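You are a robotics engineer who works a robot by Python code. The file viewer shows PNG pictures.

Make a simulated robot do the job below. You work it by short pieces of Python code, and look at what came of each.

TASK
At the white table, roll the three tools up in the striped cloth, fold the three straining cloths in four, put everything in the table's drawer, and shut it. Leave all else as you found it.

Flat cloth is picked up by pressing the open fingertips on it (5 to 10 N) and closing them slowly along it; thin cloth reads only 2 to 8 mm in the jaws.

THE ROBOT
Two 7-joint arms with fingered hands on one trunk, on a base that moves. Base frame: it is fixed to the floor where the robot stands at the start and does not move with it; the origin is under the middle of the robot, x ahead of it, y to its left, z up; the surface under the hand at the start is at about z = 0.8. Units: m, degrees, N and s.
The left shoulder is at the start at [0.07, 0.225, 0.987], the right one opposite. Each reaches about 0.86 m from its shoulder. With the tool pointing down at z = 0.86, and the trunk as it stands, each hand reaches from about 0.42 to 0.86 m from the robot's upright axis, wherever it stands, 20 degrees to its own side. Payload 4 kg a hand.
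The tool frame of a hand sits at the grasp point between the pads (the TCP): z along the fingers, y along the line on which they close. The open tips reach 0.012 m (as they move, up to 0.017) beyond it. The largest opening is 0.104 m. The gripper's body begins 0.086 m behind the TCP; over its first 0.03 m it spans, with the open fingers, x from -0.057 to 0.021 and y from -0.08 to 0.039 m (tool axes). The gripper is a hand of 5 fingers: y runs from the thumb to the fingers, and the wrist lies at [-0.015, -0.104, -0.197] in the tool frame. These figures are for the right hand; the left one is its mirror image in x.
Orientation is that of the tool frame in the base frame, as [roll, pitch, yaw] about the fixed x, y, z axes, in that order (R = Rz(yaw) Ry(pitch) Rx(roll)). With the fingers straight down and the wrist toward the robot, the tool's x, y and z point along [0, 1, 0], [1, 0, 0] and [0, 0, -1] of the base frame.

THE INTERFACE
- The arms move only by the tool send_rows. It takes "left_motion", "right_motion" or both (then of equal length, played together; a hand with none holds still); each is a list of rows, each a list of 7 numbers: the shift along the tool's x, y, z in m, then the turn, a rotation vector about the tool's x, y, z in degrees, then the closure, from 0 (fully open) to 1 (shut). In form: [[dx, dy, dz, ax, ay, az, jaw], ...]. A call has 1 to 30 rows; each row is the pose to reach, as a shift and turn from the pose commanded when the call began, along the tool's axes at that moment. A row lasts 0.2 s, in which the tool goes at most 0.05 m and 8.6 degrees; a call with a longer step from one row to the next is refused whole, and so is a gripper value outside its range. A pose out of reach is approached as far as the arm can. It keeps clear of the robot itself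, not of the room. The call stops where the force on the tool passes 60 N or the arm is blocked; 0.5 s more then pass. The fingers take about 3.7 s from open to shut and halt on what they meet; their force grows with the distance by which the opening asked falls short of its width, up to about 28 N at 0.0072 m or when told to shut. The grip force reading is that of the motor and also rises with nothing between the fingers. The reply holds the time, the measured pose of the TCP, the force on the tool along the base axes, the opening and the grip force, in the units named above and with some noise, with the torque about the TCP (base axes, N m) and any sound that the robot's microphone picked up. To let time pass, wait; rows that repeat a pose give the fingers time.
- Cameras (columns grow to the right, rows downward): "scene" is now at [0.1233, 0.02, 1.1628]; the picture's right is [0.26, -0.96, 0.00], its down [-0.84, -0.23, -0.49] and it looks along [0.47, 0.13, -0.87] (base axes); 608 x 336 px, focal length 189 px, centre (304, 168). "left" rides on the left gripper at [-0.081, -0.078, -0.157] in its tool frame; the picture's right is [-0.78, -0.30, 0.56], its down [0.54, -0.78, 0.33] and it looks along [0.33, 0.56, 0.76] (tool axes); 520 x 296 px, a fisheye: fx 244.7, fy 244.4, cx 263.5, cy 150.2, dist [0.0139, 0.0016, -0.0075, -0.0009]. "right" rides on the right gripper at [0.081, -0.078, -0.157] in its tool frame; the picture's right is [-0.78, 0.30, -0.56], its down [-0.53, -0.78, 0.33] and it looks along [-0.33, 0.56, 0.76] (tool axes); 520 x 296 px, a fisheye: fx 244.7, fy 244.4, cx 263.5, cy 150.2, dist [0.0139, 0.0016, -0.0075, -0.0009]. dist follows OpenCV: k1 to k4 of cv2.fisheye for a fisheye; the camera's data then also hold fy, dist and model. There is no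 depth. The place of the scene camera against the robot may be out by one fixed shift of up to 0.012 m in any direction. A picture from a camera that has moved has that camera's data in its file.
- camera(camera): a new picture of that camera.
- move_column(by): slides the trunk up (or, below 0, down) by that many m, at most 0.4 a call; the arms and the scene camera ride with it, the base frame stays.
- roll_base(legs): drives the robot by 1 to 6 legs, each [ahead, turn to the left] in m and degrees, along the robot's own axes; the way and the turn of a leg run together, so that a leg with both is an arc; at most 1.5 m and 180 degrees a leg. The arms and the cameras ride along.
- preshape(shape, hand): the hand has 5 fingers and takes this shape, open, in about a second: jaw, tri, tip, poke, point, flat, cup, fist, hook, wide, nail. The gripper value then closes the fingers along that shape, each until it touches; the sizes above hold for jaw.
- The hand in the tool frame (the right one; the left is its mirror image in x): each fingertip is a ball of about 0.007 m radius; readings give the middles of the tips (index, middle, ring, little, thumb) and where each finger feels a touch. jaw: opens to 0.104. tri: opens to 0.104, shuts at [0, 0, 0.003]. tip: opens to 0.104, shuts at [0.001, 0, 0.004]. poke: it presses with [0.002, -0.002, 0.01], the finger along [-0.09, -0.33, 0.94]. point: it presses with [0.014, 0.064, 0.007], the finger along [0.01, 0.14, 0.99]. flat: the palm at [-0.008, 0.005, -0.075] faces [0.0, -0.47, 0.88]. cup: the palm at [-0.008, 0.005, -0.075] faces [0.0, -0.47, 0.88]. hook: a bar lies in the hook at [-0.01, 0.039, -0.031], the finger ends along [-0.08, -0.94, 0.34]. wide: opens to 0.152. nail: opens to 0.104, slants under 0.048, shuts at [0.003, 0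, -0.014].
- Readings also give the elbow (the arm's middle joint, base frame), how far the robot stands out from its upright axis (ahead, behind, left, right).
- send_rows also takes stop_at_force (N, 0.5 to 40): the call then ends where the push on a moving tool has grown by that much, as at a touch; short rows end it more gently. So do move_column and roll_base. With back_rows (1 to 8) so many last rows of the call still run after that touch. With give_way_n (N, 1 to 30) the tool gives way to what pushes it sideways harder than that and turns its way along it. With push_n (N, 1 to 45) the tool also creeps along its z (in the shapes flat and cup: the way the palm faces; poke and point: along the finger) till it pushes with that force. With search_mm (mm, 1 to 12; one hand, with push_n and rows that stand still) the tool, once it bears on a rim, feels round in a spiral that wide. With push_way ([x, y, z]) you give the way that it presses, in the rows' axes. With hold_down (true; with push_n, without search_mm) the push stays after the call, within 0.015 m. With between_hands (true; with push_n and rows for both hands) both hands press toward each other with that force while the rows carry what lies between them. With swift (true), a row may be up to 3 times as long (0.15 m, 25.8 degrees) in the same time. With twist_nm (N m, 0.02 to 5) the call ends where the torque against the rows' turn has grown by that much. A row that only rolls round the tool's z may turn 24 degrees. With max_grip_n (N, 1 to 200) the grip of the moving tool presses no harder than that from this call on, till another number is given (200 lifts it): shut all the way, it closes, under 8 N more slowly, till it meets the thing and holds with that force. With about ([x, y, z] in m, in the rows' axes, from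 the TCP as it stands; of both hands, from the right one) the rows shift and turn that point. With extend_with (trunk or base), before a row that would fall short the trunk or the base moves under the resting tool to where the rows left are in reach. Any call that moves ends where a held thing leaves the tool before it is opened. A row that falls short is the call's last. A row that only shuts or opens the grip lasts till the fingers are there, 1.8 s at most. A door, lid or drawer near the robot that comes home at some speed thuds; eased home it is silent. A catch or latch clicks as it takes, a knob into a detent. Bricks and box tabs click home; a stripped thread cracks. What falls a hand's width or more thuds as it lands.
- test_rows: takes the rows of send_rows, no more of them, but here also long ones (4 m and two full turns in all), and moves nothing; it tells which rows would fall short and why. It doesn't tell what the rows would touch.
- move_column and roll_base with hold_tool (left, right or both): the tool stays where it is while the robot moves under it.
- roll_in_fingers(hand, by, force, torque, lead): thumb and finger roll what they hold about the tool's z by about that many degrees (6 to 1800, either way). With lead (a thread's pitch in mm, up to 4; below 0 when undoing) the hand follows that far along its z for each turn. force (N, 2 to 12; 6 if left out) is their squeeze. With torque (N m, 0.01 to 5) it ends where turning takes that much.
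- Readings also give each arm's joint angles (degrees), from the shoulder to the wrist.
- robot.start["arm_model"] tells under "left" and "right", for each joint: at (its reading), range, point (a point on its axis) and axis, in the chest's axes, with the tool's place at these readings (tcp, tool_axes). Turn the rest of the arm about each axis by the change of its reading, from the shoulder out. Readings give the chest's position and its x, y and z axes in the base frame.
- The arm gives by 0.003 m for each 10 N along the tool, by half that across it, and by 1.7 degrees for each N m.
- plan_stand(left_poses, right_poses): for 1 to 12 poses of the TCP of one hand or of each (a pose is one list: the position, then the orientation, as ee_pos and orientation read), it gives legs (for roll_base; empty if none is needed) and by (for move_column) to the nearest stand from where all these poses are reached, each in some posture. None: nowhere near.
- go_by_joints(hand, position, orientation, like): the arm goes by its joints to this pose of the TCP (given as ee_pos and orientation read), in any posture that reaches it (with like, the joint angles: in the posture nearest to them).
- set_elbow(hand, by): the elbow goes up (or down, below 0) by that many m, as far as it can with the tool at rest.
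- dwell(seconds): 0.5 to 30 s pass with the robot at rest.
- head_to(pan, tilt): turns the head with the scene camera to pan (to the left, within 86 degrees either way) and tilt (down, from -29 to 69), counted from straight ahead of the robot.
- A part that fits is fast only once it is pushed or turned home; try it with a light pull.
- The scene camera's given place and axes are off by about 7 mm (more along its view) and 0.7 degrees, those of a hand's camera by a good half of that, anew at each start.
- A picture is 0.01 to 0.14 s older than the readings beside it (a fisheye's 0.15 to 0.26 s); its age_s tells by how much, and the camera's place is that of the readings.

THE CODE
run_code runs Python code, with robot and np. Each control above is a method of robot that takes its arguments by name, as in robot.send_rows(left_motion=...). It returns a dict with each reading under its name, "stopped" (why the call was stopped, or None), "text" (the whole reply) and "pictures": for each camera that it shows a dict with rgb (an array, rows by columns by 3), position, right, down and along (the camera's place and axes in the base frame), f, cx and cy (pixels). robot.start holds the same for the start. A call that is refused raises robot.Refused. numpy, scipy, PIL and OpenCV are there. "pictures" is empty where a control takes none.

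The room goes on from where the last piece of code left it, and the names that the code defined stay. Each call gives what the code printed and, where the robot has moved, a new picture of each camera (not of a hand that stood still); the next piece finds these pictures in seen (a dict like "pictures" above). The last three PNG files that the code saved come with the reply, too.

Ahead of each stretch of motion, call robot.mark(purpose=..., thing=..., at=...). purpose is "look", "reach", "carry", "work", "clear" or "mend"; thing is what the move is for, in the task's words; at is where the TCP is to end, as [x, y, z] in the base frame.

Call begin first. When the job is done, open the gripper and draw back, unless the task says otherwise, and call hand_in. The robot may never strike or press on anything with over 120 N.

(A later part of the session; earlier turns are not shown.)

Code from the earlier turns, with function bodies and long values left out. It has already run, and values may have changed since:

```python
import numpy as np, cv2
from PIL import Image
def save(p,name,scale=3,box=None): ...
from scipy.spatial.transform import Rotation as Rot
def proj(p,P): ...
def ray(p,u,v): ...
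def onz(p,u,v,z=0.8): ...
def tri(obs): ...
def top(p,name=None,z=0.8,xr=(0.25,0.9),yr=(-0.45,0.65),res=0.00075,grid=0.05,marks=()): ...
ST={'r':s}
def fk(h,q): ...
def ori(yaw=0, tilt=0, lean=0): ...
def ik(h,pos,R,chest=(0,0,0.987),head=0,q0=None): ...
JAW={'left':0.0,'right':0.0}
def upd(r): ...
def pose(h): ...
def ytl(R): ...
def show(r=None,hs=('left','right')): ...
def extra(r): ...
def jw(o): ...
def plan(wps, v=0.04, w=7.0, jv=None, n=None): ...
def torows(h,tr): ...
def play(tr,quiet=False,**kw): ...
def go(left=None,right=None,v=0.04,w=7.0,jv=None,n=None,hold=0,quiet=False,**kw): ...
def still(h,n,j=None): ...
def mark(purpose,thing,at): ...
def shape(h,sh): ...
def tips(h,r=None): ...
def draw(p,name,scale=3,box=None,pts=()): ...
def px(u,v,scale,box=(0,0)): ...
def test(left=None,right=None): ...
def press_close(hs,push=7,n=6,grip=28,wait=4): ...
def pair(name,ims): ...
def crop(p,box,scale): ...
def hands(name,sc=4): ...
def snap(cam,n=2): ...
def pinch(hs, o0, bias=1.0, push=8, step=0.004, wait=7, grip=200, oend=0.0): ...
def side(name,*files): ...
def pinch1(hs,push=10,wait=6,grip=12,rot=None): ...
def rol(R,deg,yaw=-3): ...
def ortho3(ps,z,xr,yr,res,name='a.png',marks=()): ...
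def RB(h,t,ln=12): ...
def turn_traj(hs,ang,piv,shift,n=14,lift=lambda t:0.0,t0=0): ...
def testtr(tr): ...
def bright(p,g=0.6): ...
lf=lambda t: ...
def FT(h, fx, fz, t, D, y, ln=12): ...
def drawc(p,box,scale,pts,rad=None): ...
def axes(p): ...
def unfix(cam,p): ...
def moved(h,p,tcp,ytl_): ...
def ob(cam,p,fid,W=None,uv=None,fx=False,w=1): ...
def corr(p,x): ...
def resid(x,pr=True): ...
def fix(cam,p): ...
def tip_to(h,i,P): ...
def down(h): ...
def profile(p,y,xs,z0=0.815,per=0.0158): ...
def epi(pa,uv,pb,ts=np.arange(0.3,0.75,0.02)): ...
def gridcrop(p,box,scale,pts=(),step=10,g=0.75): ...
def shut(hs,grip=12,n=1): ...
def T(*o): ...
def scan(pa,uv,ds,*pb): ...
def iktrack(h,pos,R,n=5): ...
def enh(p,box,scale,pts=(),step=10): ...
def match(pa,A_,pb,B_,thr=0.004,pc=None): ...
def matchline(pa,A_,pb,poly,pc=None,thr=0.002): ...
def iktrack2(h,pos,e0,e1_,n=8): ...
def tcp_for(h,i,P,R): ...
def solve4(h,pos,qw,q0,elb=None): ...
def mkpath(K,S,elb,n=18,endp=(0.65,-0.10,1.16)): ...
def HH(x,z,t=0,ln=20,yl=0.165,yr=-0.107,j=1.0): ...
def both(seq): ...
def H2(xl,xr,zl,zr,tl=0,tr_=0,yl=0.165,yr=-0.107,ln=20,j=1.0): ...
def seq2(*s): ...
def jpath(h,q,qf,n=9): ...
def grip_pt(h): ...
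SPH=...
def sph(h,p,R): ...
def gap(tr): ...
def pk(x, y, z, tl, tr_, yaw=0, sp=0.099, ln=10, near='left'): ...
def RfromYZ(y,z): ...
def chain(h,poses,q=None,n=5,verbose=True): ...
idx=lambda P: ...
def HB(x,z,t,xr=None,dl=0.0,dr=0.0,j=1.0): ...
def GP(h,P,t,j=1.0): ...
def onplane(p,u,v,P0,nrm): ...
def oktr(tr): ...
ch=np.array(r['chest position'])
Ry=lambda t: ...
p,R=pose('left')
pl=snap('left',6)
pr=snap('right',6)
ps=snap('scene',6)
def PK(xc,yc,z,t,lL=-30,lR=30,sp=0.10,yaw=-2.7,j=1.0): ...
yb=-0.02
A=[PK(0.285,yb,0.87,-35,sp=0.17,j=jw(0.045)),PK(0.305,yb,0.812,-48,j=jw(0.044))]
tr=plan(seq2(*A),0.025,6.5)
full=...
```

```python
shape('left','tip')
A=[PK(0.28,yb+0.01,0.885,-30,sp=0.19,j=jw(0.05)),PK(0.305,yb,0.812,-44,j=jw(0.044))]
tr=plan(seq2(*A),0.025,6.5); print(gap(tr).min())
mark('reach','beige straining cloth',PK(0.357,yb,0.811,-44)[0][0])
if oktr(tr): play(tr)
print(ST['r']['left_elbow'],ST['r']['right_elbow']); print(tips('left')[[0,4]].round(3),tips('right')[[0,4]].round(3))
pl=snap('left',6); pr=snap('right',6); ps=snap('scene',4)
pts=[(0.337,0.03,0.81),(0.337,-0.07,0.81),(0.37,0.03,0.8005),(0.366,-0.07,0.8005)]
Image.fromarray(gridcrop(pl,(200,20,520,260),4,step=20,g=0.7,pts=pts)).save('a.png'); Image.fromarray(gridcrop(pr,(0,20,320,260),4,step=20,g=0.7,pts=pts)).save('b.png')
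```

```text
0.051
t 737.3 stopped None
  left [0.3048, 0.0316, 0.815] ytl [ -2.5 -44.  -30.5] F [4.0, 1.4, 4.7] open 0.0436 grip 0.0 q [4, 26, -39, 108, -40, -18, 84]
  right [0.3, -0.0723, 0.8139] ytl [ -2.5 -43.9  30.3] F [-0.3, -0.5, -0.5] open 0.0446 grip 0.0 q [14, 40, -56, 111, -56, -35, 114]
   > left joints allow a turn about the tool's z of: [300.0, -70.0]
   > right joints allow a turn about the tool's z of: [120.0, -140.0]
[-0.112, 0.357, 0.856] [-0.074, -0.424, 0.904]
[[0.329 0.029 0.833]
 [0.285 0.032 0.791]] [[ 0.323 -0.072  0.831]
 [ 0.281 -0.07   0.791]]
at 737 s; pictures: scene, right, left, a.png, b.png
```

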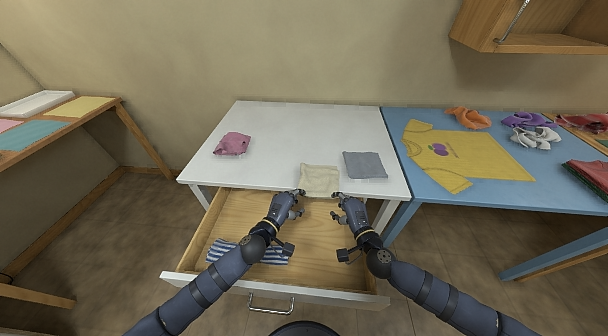

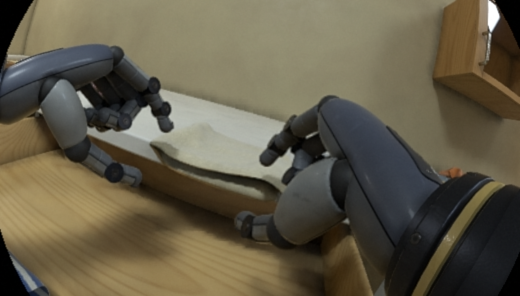

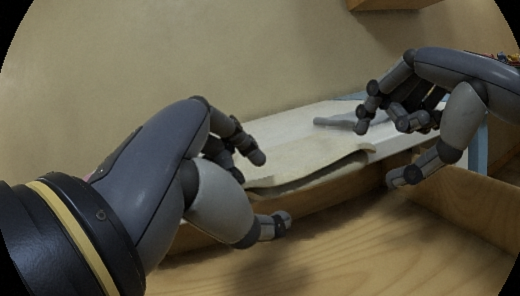

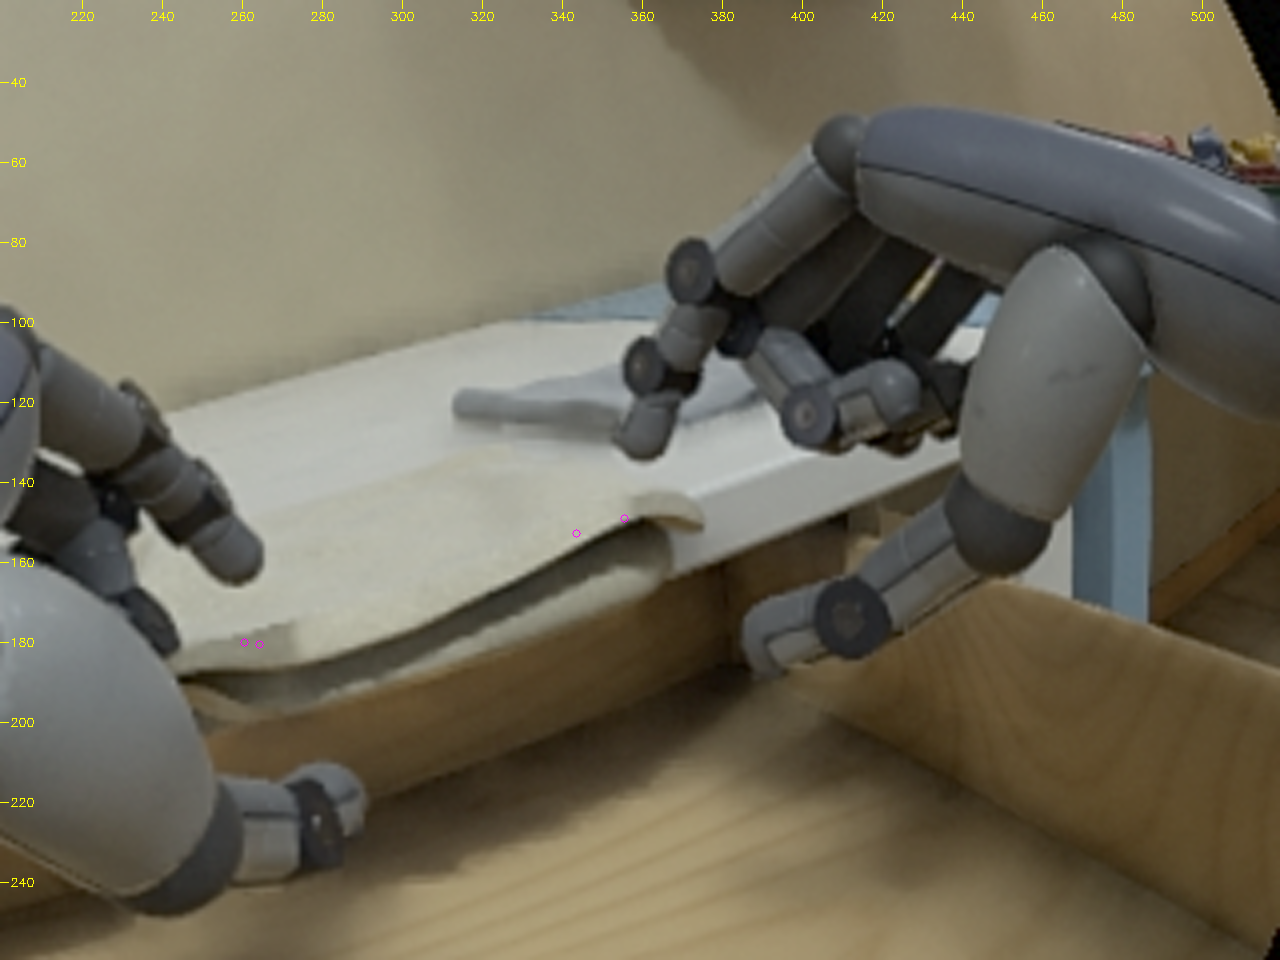

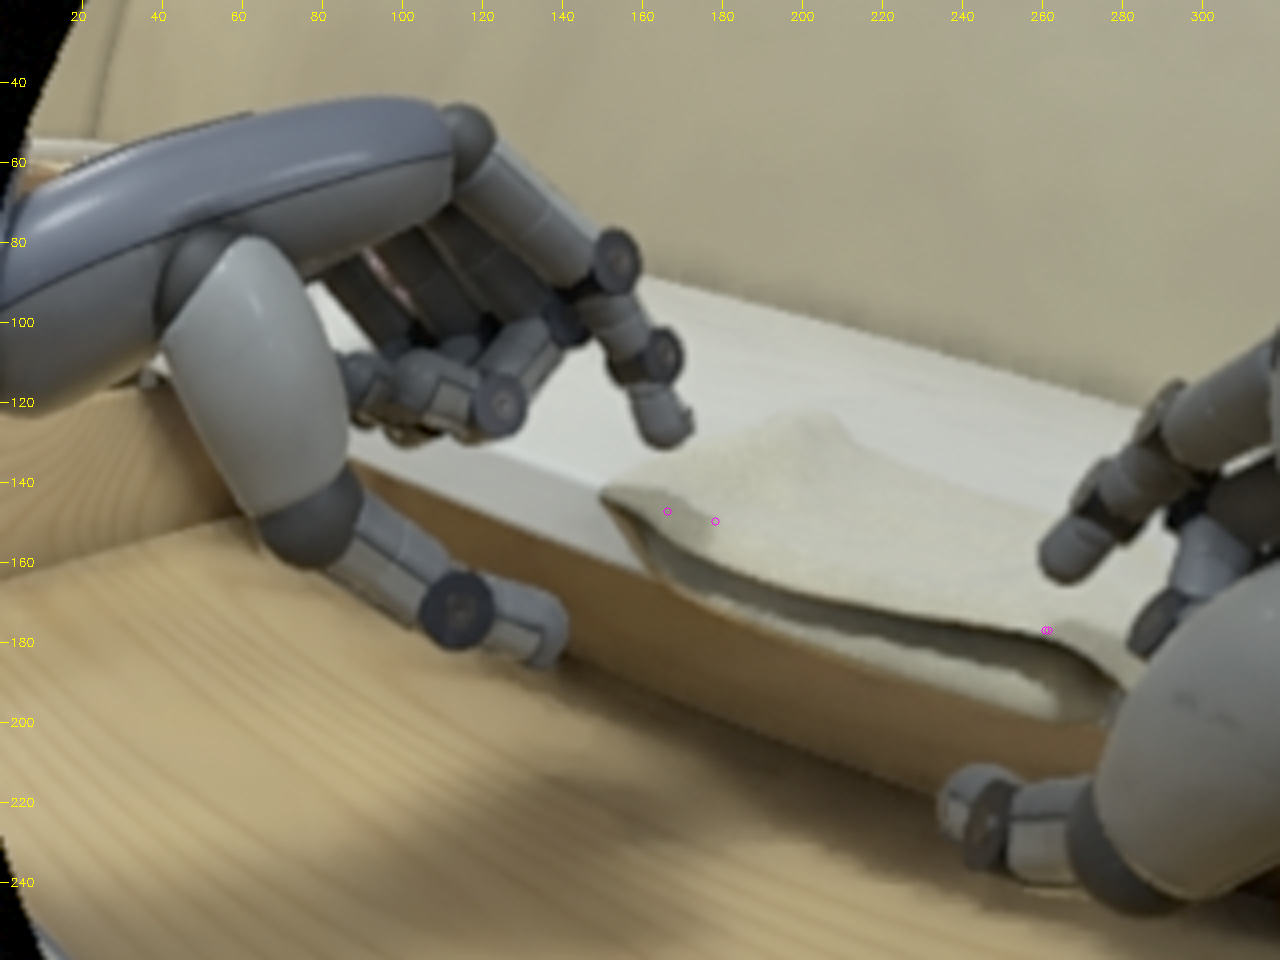

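```python
B_=[PK(0.335,yb,0.805,-44,j=jw(0.056)),PK(0.370,yb,0.805,-44,j=jw(0.056))]
tr=plan(seq2(*B_),0.012,5.0,jv=0.05)
if oktr(tr): play(tr,stop_at_force=8)
print(tips('left')[[0,4]].round(3),tips('right')[[0,4]].round(3))
pl=snap('left',4); pr=snap('right',4)
pair('a.png',[gridcrop(pl,(220,80,480,260),3,step=20,g=0.7),gridcrop(pr,(40,80,300,260),3,step=20,g=0.7)])
```

```text
t 740.6 stopped None
  left [0.3696, 0.0325, 0.8074] ytl [ -3.  -43.9 -29.8] F [0.5, 0.5, 0.4] open 0.0551 grip 0.0 q [14, 23, -40, 96, -36, -14, 84]
  right [0.3654, -0.072, 0.8084] ytl [ -2.6 -43.9  29.4] F [-1.0, 0.2, 0.2] open 0.0551 grip 0.0 q [22, 35, -56, 100, -53, -30, 114]
   > left joints allow a turn about the tool's z of: [300.0, -70.0]
   > right joints allow a turn about the tool's z of: [130.0, -20.0]
[[0.397 0.029 0.829]
 [0.345 0.033 0.781]] [[ 0.394 -0.072  0.831]
 [ 0.342 -0.069  0.782]]
at 741 s; pictures: scene, right, left, a.png
```

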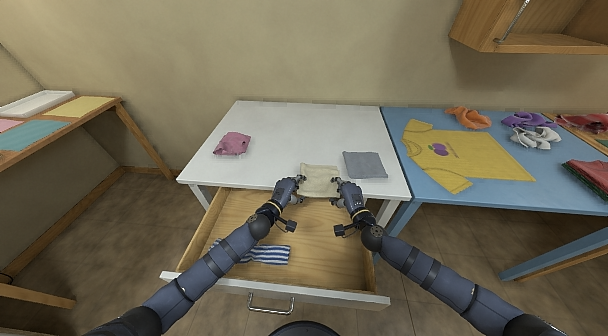

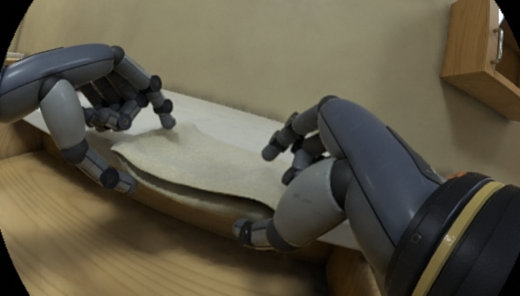

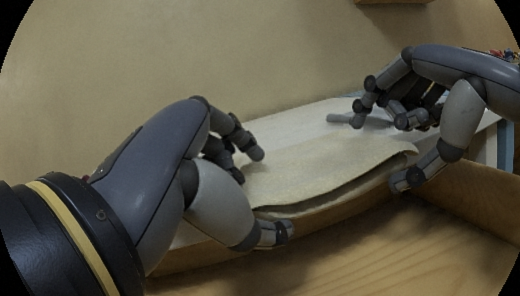

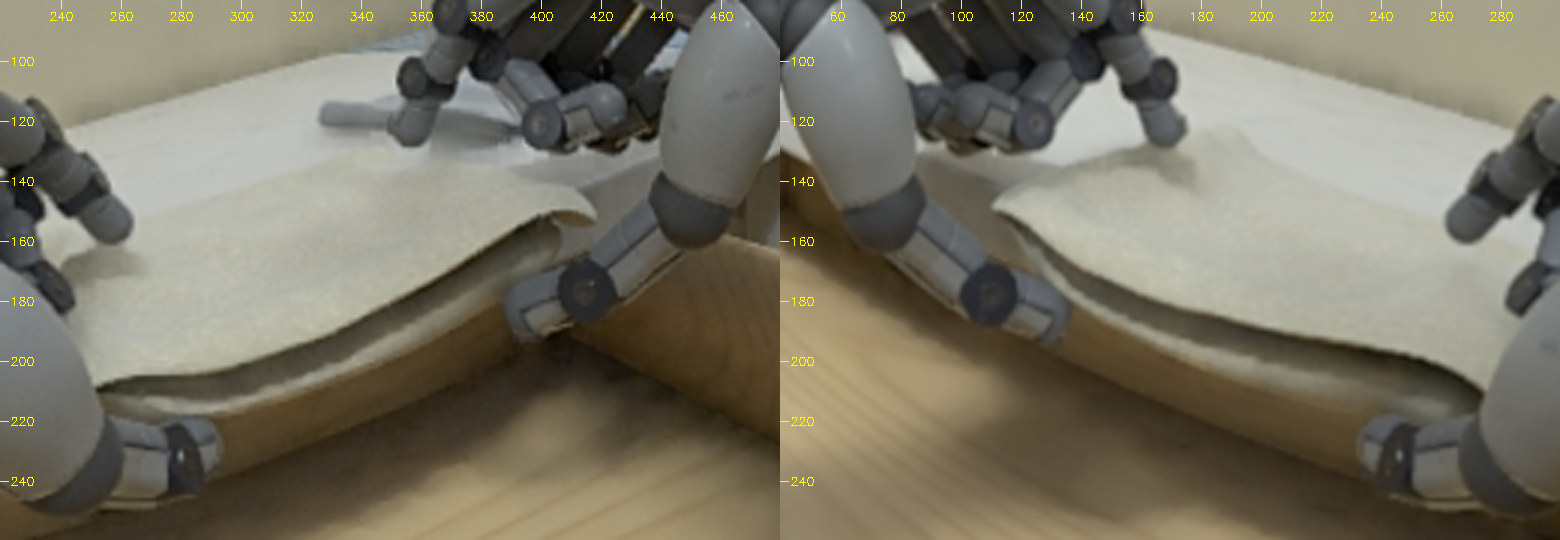

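```python
tr=plan(seq2(PK(0.371,yb,0.807,-44,j=jw(0.044)),PK(0.364,yb,0.813,-44,j=jw(0.014))),0.012,5.0,jv=0.05)
mark('reach','beige straining cloth',tr['left'][-1][0])
play(tr,quiet=True,max_grip_n=12)
shut(['left','right'],12,2); JAW['left']=JAW['right']=1.0
pl=snap('left',4); pr=snap('right',4)
pair('a.png',[gridcrop(pl,(220,80,480,260),3,step=20,g=0.7),gridcrop(pr,(40,80,300,260),3,step=20,g=0.7)])
```

```text
t 744.7 stopped None
  left [0.365, 0.0317, 0.8153] ytl [ -2.4 -43.9 -29.8] F [3.4, 1.0, 1.9] open 0.0043 grip 12.5 q [14, 24, -41, 98, -35, -16, 84]
  right [0.3587, -0.0725, 0.8149] ytl [ -3.1 -44.4  30.3] F [0.5, 0.4, -0.9] open 0.0066 grip 11.5 q [21, 36, -55, 102, -53, -30, 114]
   > left joints allow a turn about the tool's z of: [300.0, -70.0]
   > right joints allow a turn about the tool's z of: [130.0, -20.0]
left [-0.001  0.004  0.004] [ 0.    -0.011  0.002] 0.015
right [0.001 0.007 0.003] [-0.001 -0.008  0.003] 0.015
at 745 s; pictures: scene, right, left, a.png
```

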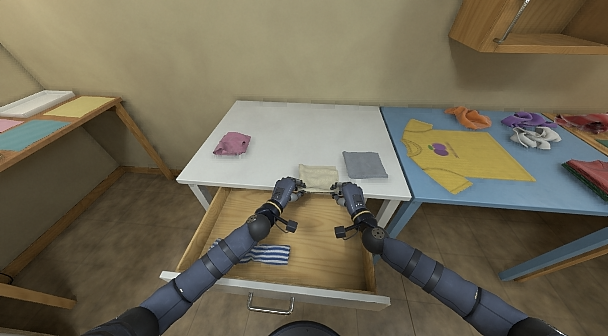

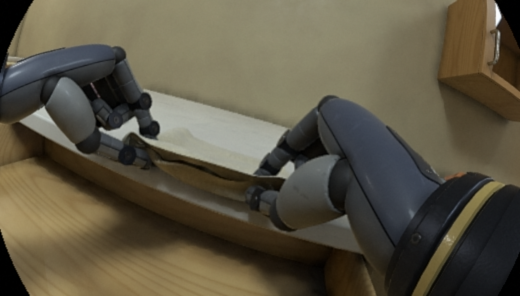

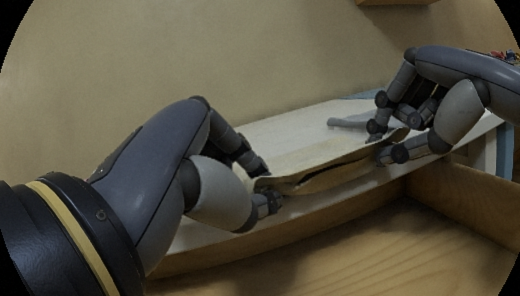

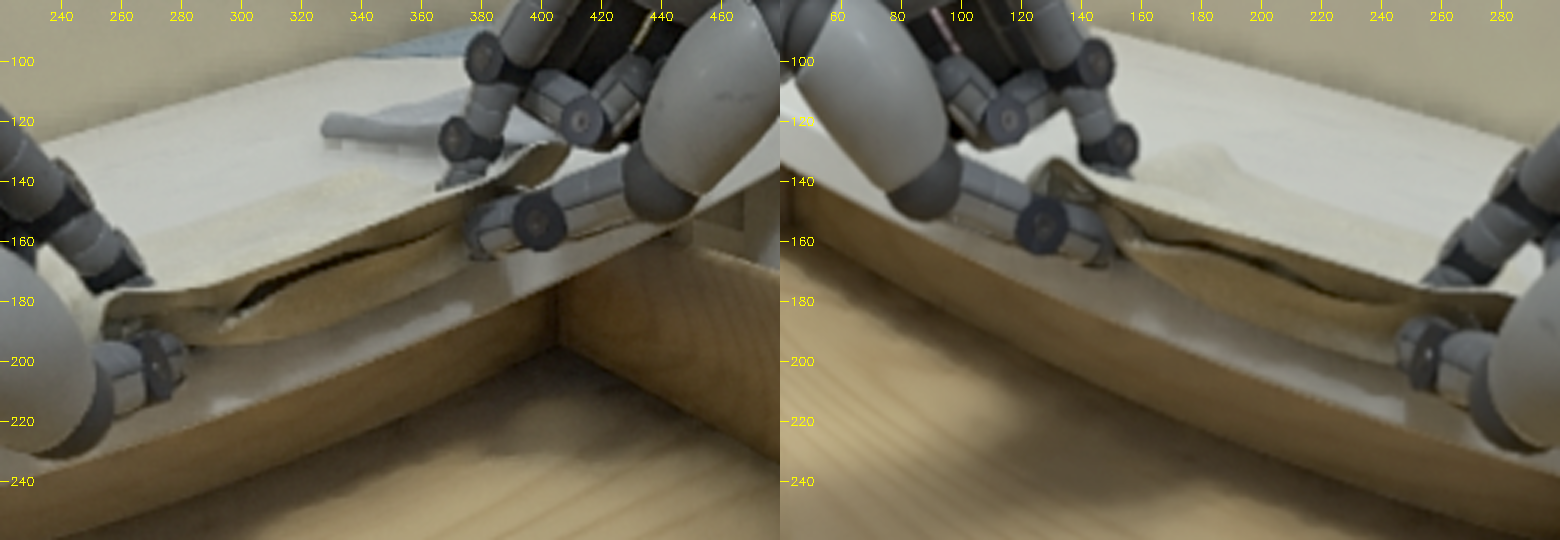

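```python
S=[PK(0.360,yb+0.004,0.87,-28,sp=0.102),PK(0.342,yb+0.025,0.945,-10,sp=0.102),PK(0.332,0.06,0.94,-3,sp=0.102),PK(0.348,0.083,0.895,0,sp=0.102),PK(0.352,0.083,0.845,0,sp=0.102)]
tr=plan(seq2(*S),0.018,5.0); print(gap(tr).min())
mark('carry','beige straining cloth',PK(0.228,0.089,0.704,-10)[0][0])
if oktr(tr): play(tr)
pl=snap('left',4); pr=snap('right',4); ps=snap('scene',4)
pair('a.png',[gridcrop(pl,(220,80,520,296),3,step=20,g=0.7),gridcrop(pr,(0,80,300,296),3,step=20,g=0.7)]); save(ps,'b.png',6,(200,130,380,280))
```

```text
0.049
t 749.1 stopped None
  left [0.3537, 0.1361, 0.8478] ytl [ -2.7   0.1 -30.2] F [2.4, 0.8, 2.9] open 0.0043 grip 11.5 q [48, 49, -60, 103, 54, -46, 58]
  right [0.3493, 0.0311, 0.8488] ytl [-2.2  0.  30.1] F [-0.3, -0.3, 3.1] open 0.0069 grip 11.4 q [56, 27, -73, 100, 31, -59, 87]
   > left joints allow a turn about the tool's z of: [20.0, -150.0]
   > right joints allow a turn about the tool's z of: [130.0, -50.0]
at 750 s; pictures: scene, right, left, a.png, b.png
```

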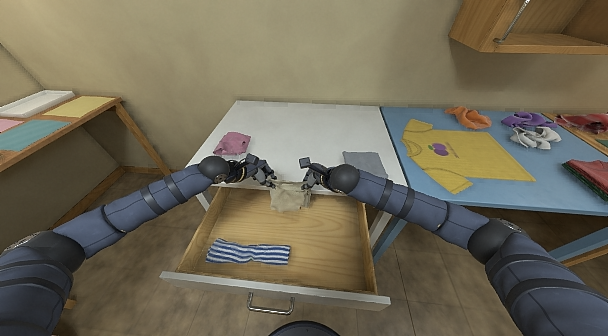

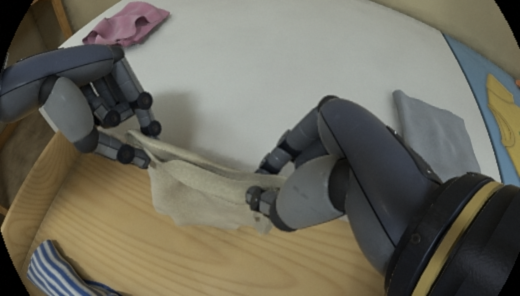

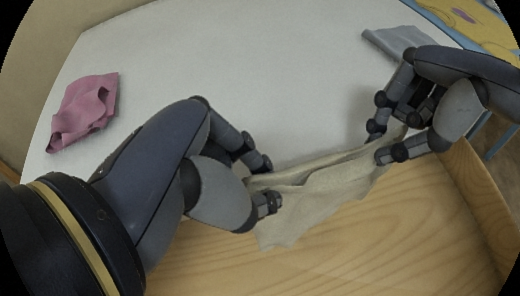

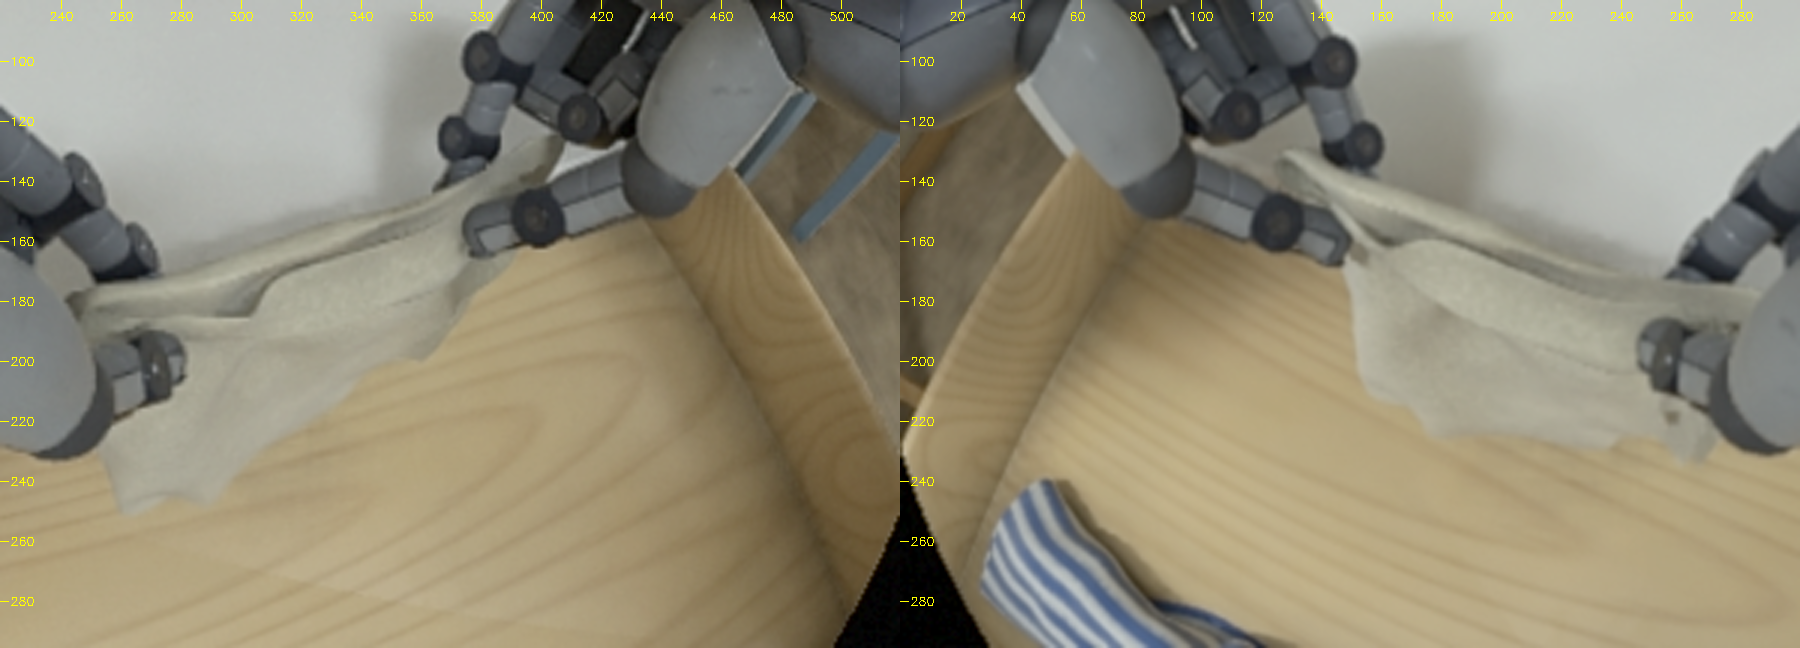

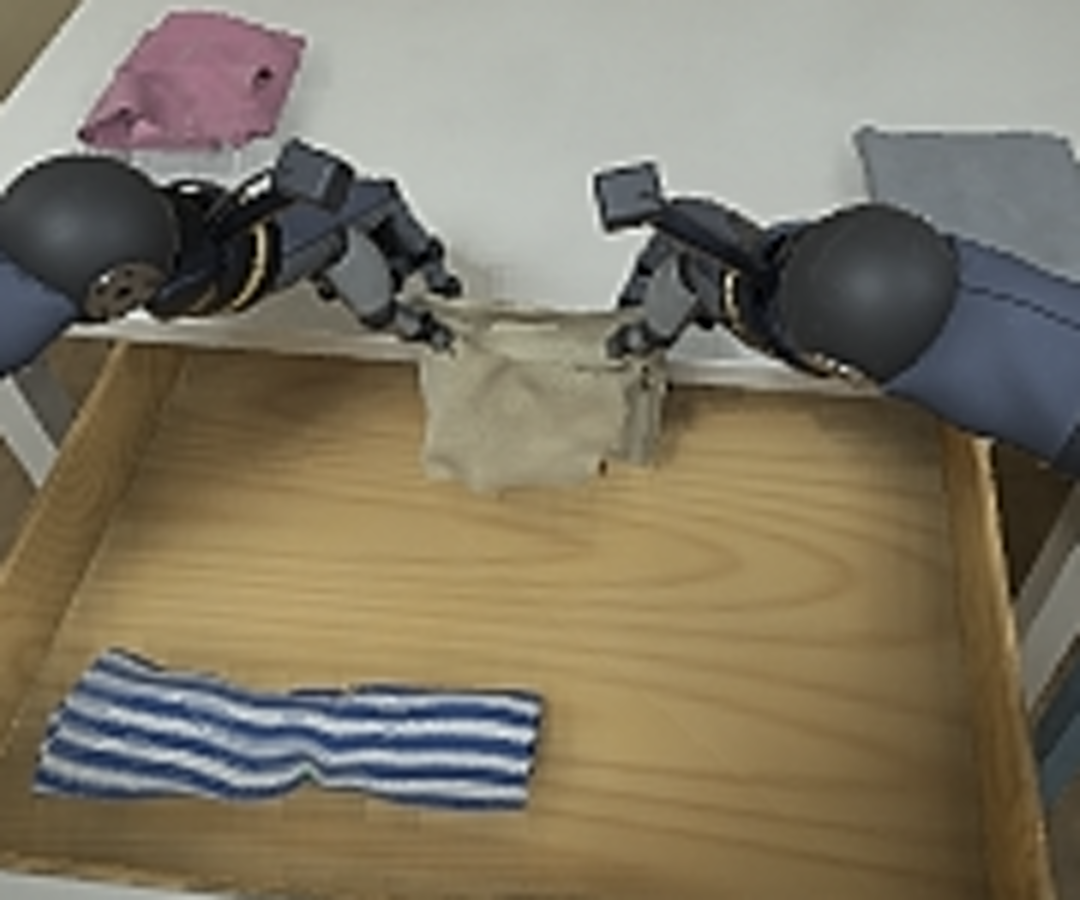

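```python
S=[PK(0.360,0.083,0.829,0,sp=0.102),PK(0.327,0.084,0.811,-6,sp=0.102),PK(0.268,0.087,0.760,-12,sp=0.102),PK(0.228,0.089,0.706,-11,sp=0.102)]
tr=plan(seq2(*S),0.012,5.0)
mark('carry','beige straining cloth',S[-1][0][0])
if oktr(tr): play(tr,stop_at_force=10)
print(ST['r']['left_elbow'],ST['r']['right_elbow']); print(tips('left').round(3))
pl=snap('left',4); pr=snap('right',4); ps=snap('scene',4)
pair('a.png',[gridcrop(pl,(220,40,520,296),3,step=20,g=0.7),gridcrop(pr,(0,40,300,296),3,step=20,g=0.7)]); save(ps,'b.png',6,(200,150,380,300))
```

```text
t 758.4 stopped None
  left [0.2306, 0.1423, 0.7097] ytl [ -2.6 -11.1 -30. ] F [2.6, 1.4, 0.9] open 0.0043 grip 12.4 q [8, 51, -50, 110, 4, -25, 78]
  right [0.2246, 0.0365, 0.7101] ytl [ -2.9 -11.1  29.9] F [1.3, 0.3, 1.0] open 0.0069 grip 11.7 q [30, 28, -81, 106, -18, -54, 106]
   > left joints allow a turn about the tool's z of: [300.0, -140.0]
   > right joints allow a turn about the tool's z of: [100.0, -330.0]
[-0.104, 0.473, 0.943] [0.002, -0.364, 0.898]
[[0.234 0.137 0.71 ]
 [0.222 0.178 0.755]
 [0.22  0.196 0.752]
 [0.22  0.21  0.75 ]
 [0.22  0.142 0.706]]
at 758 s; pictures: scene, right, left, a.png, b.png
```

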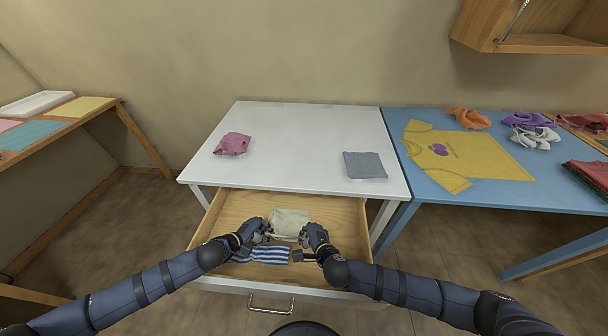

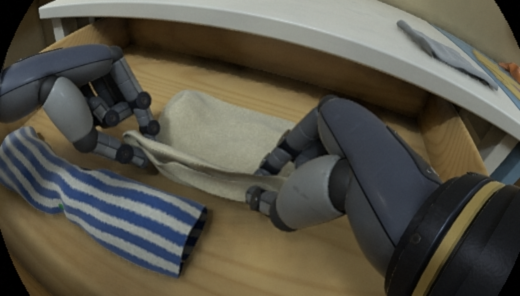

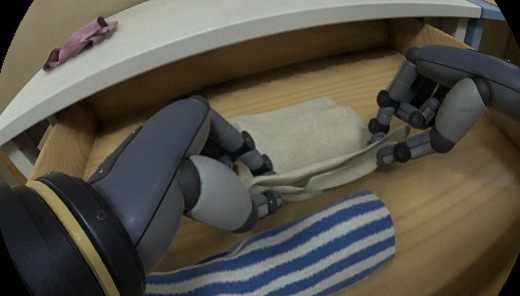

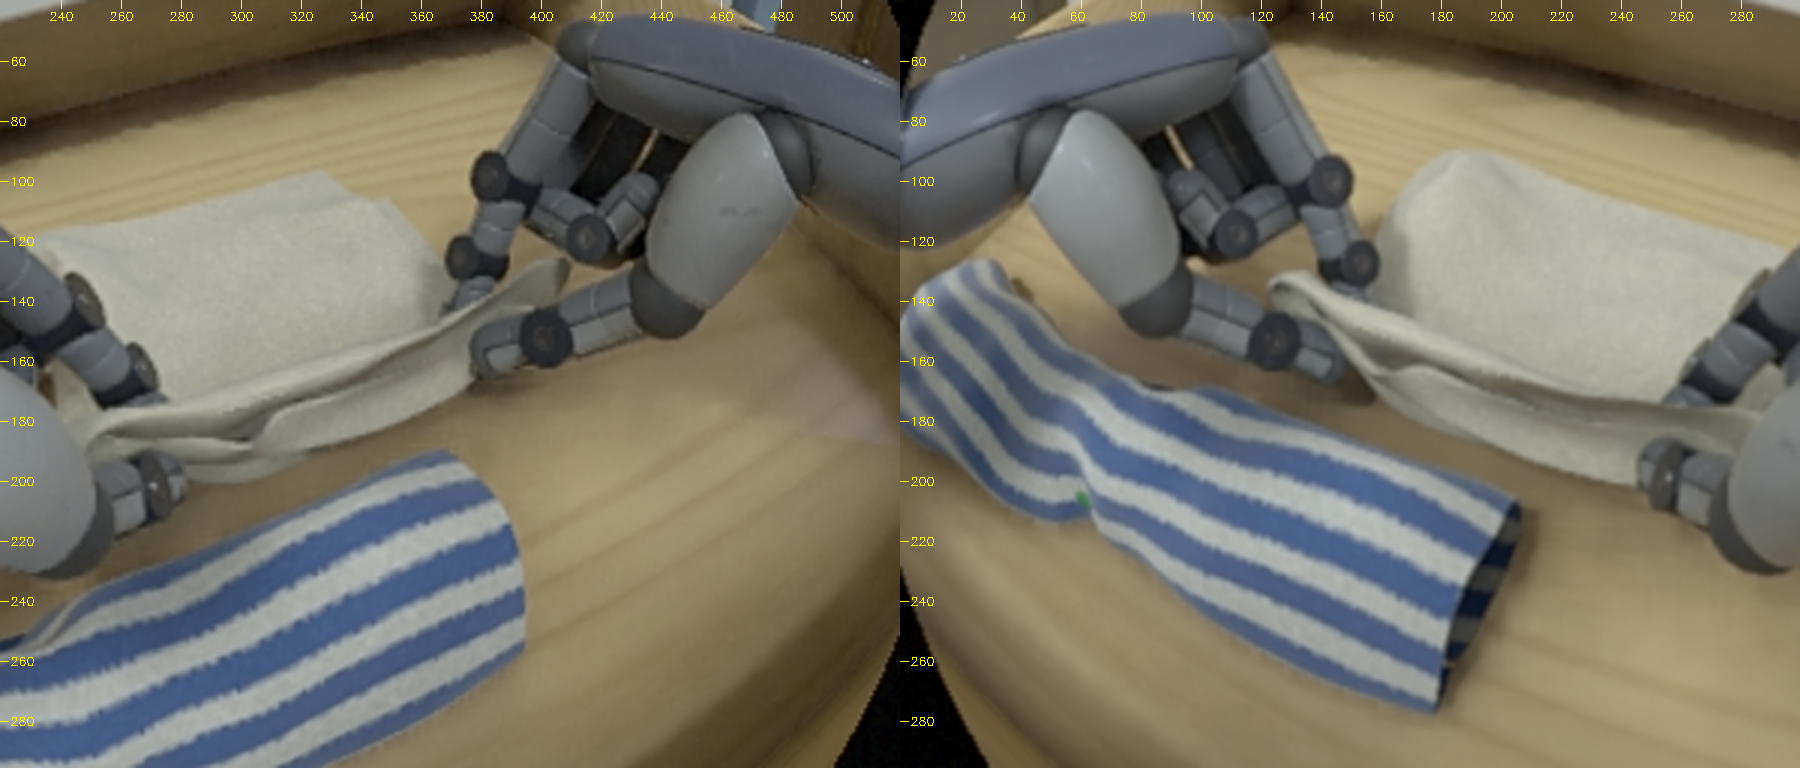

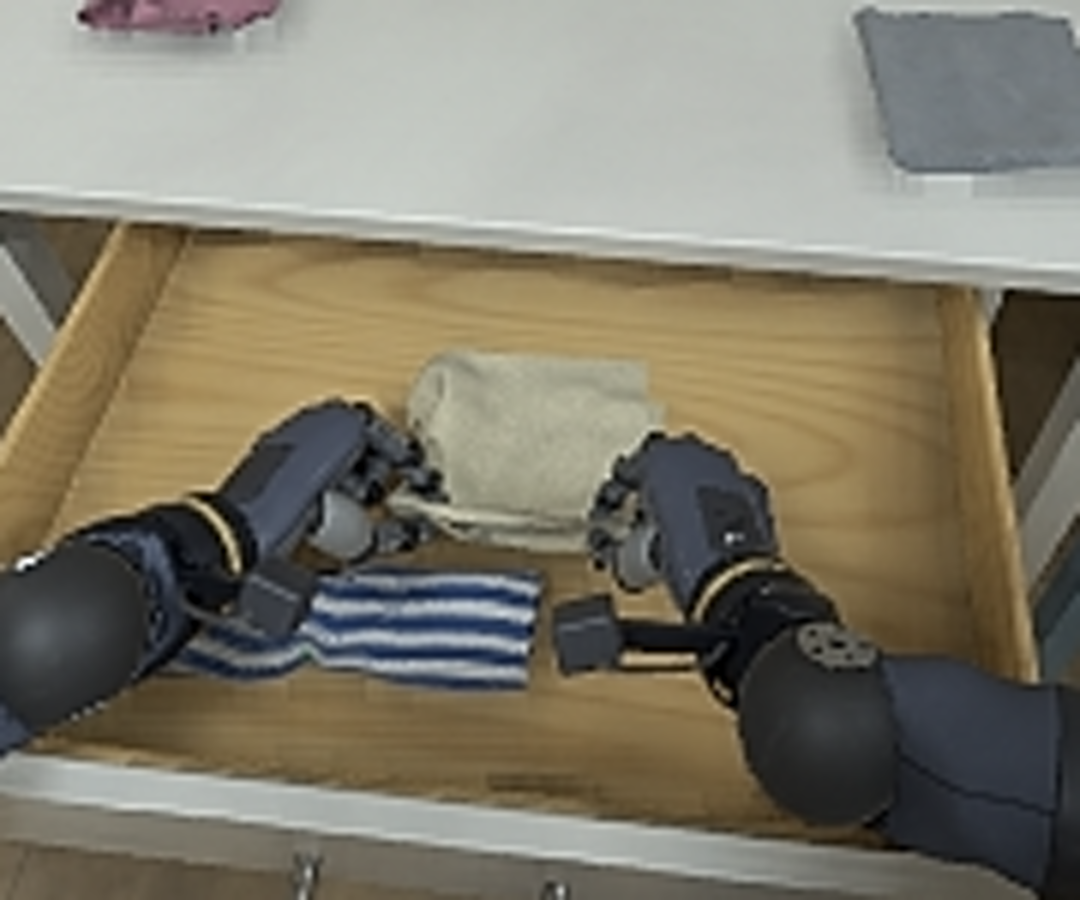

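```python
import inspect
ps=snap('scene',1); pl=snap('left',1); pr=snap('right',1)
save(ps,'s.png',2); save(pl,'l.png',2); save(pr,'r.png',2)
```

```text
at 758 s; pictures: s.png, l.png, r.png
```

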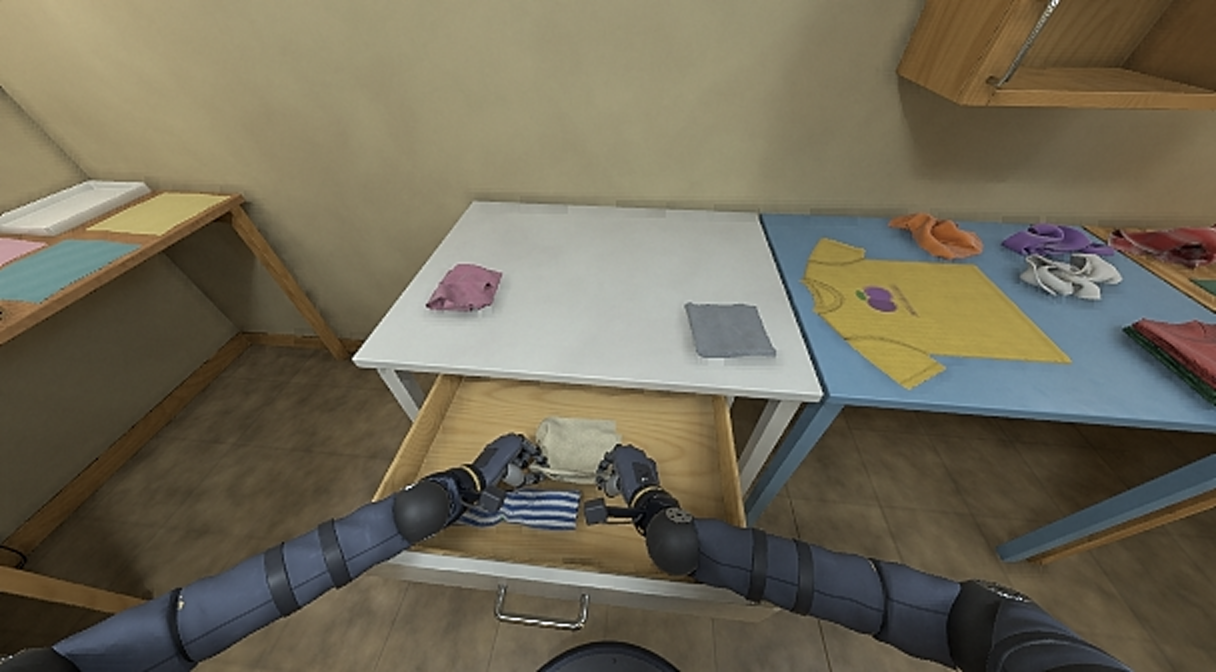

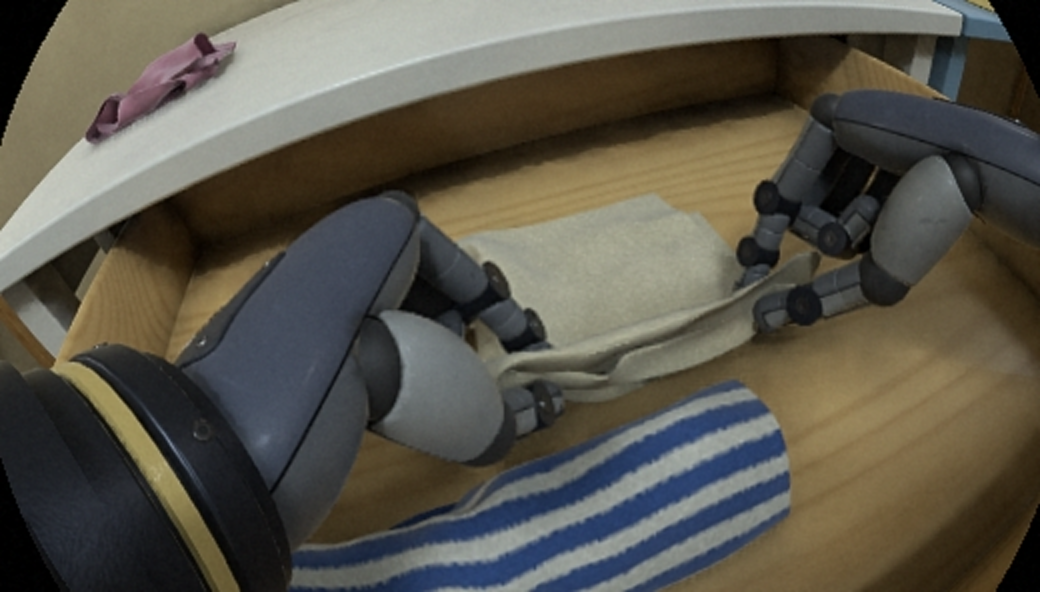

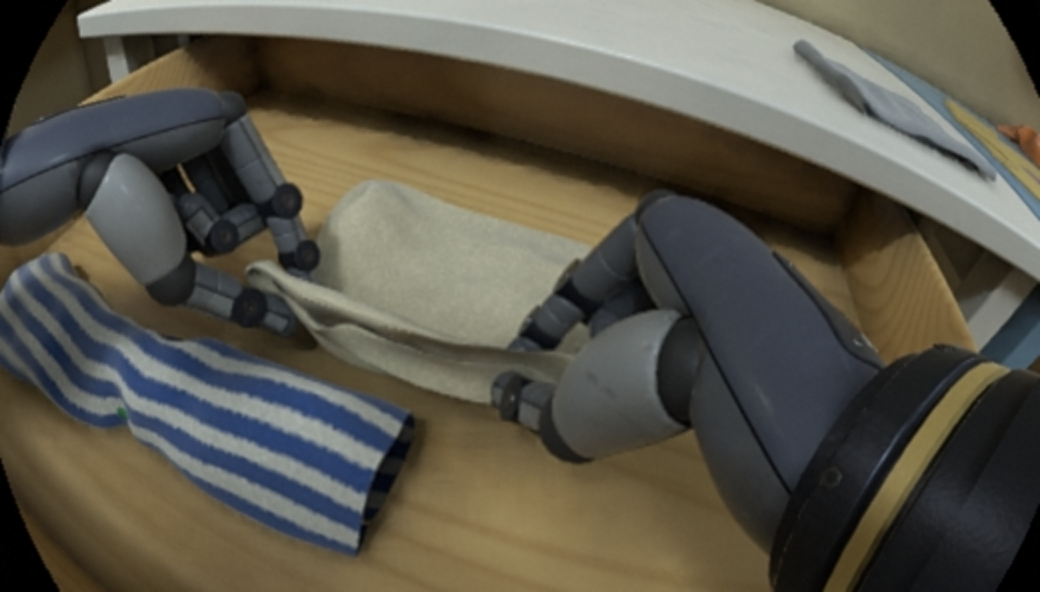

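```python
ps=snap('scene',3); pl=snap('left',2); pr=snap('right',2)
ortho3([ps,pl,pr],0.695,(0.10,0.42),(-0.05,0.30),0.0007,'a.png')
for h in ('left','right'): print(h,tips(h).round(3))
```

```text
left [[0.234 0.137 0.71 ]
 [0.222 0.178 0.755]
 [0.22  0.196 0.752]
 [0.22  0.21  0.75 ]
 [0.22  0.142 0.706]]
right [[ 0.232  0.038  0.71 ]
 [ 0.211  0.001  0.755]
 [ 0.21  -0.017  0.752]
 [ 0.207 -0.029  0.752]
 [ 0.218  0.038  0.706]]
at 758 s; pictures: a.png
```

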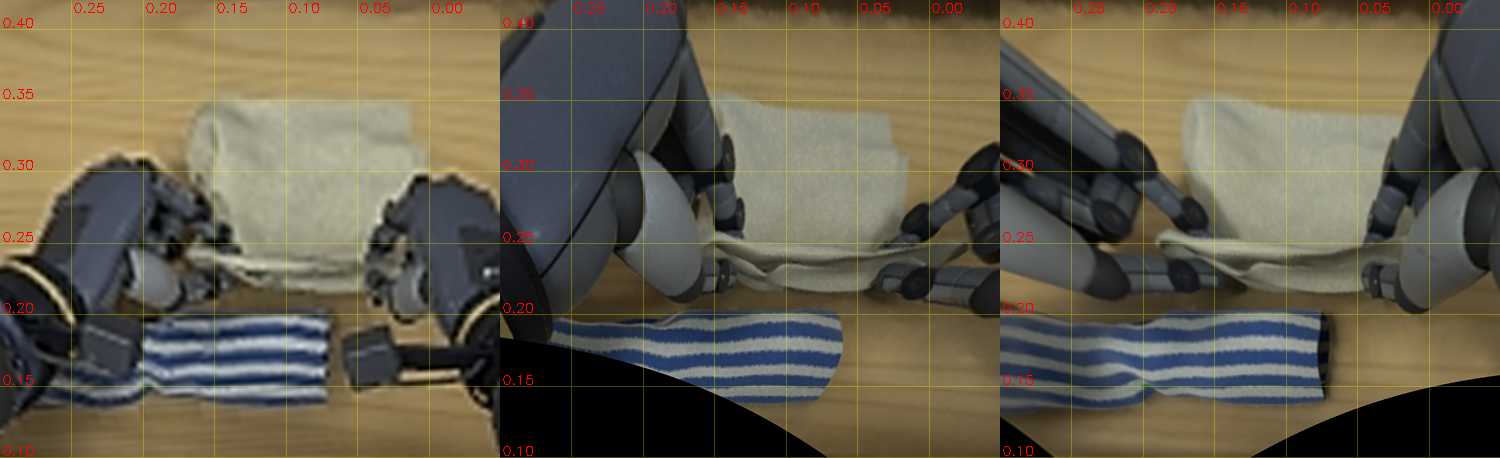

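```python
S=[PK(0.220,0.089,0.711,-12,sp=0.104,j=jw(.017)),
   PK(0.214,0.089,0.718,-13,sp=0.140,j=jw(.018)),
   PK(0.214,0.089,0.735,-13,sp=0.215,j=jw(.018)),
   PK(0.245,0.089,0.815,-13,sp=0.30,j=jw(.018)),
   PK(0.30,0.085,0.875,-15,lL=-22,lR=22,sp=0.37,j=jw(.018))]
tr=plan(seq2(*S[1:]),0.025,5)
print(len(tr['left']),oktr(tr))
chain('left',[(s[0][0],s[0][1]) for s in S]); chain('right',[(s[1][0],s[1][1]) for s in S])
print(ch)
```

```text
13 True
[0.222 0.143 0.714] [ -3. -12. -30.] [  6.  52. -48. 113.   2. -25.  79.] 0.0 0.0 elbow [-0.11  0.48  0.94] wrist [0.09 0.26 0.85]
[0.217 0.161 0.721] [ -3. -13. -30.] [  3.  55. -46. 114.   1. -22.  80.] 0.0 0.0 elbow [-0.13  0.49  0.96] wrist [0.08 0.28 0.86]
[0.218 0.198 0.738] [ -3. -13. -30.] [  2.  62. -44. 115.   4. -18.  82.] 0.0 0.0 elbow [-0.13  0.51  0.99] wrist [0.09 0.32 0.87]
[0.251 0.241 0.818] [ -3. -13. -30.] [ 19.  76. -51. 119.  25. -16.  77.] 0.0 0.0 elbow [-0.11  0.54  1.07] wrist [0.12 0.36 0.95]
[0.308 0.271 0.879] [ -3. -15. -22.] [ 36.  76. -55. 117.  44. -27.  60.] 0.0 0.0 elbow [-0.08  0.54  1.09] wrist [0.17 0.37 1.02]
[0.217 0.035 0.714] [ -3. -12.  30.] [ 29.  29. -81. 108. -19. -56. 107.] 0.0 0.0 elbow [-0.   -0.37  0.9 ] wrist [ 0.08 -0.07  0.85]
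[0.21  0.017 0.721] [ -3. -13.  30.] [ 28.  32. -81. 112. -21. -55. 107.] 0.0 0.0 elbow [-0.01 -0.39  0.9 ] wrist [ 0.07 -0.09  0.86]
[ 0.208 -0.02   0.738] [ -3. -13.  30.] [ 28.  40. -80. 117. -19. -54. 107.] 0.0 0.0 elbow [-0.02 -0.42  0.92] wrist [ 0.06 -0.13  0.87]
[ 0.237 -0.063  0.818] [ -3. -13.  30.] [ 38.  49. -76. 127.  -3. -55. 102.] 0.0 0.0 elbow [-0.   -0.46  0.98] wrist [ 0.09 -0.17  0.95]
[ 0.29  -0.101  0.879] [ -3. -15.  22.] [ 51.  51. -74. 127.  13. -62.  92.] 0.0 0.0 elbow [ 0.03 -0.47  1.02] wrist [ 0.14 -0.18  1.02]
[-0.219 -0.     1.156]
at 758 s; pictures: scene
```

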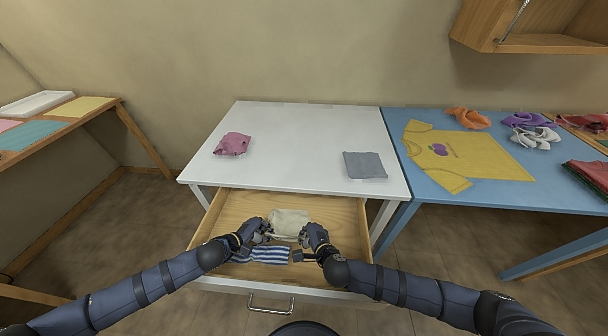

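```python
mark('clear','beige straining cloth',S[-1][0][0])
tr0=plan(seq2(S[0]),0.004,2,n=4)
for h in tr0: tr0[h]=[(p,R,jw(.017)) for p,R,j in tr0[h]]
for h in tr0: tr0[h]=tr0[h]
# one flowing run: opening rows then the way out
save_r=ST['r']
allS=plan(seq2(*S),0.022,5)
for h in allS:
    rest=[x for x in allS[h] if np.linalg.norm(x[0]-S[0][0 if h=='left' else 1][0])>0.003]
k0=next(i for i,x in enumerate(allS['left']) if x[0][1]>S[0][0][0][1]+0.002)
tr={h:tr0[h]+[(p,R,jw(.018)) for p,R,j in allS[h][k0:]] for h in tr0}
print(len(tr['left'])); print(np.array([x[0] for x in tr['left']]).round(3))
if oktr(tr): r=play(tr)
ps=snap('scene',3); pl=snap('left',2); pr=snap('right',2)
ortho3([ps,pl,pr],0.692,(0.10,0.42),(-0.05,0.30),0.0007,'a.png')
```

```text
17
[[0.23  0.142 0.71 ]
 [0.226 0.143 0.712]
 [0.223 0.143 0.714]
 [0.222 0.143 0.714]
 [0.218 0.151 0.718]
 [0.217 0.173 0.726]
 [0.218 0.193 0.735]
 [0.22  0.207 0.747]
 [0.226 0.217 0.764]
 [0.234 0.226 0.784]
 [0.243 0.234 0.804]
 [0.253 0.242 0.821]
 [0.264 0.25  0.836]
 [0.277 0.258 0.851]
 [0.292 0.265 0.865]
 [0.304 0.27  0.875]
 [0.308 0.271 0.879]]
t 762.3 stopped None
  left [0.3085, 0.2711, 0.879] ytl [ -3.  -14.8 -21.9] F [-0.5, 2.1, 0.0] open 0.0172 grip 0.1 q [37, 76, -56, 117, 45, -27, 58]
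  right [0.2911, -0.1015, 0.8782] ytl [ -2.8 -14.5  22. ] F [-0.7, -0.2, 0.1] open 0.0191 grip 0.1 q [51, 51, -73, 127, 14, -62, 91]
   > left joints allow a turn about the tool's z of: [10.0, -140.0]
   > right joints allow a turn about the tool's z of: [100.0, -340.0]
at 762 s; pictures: scene, right, left, a.png
```

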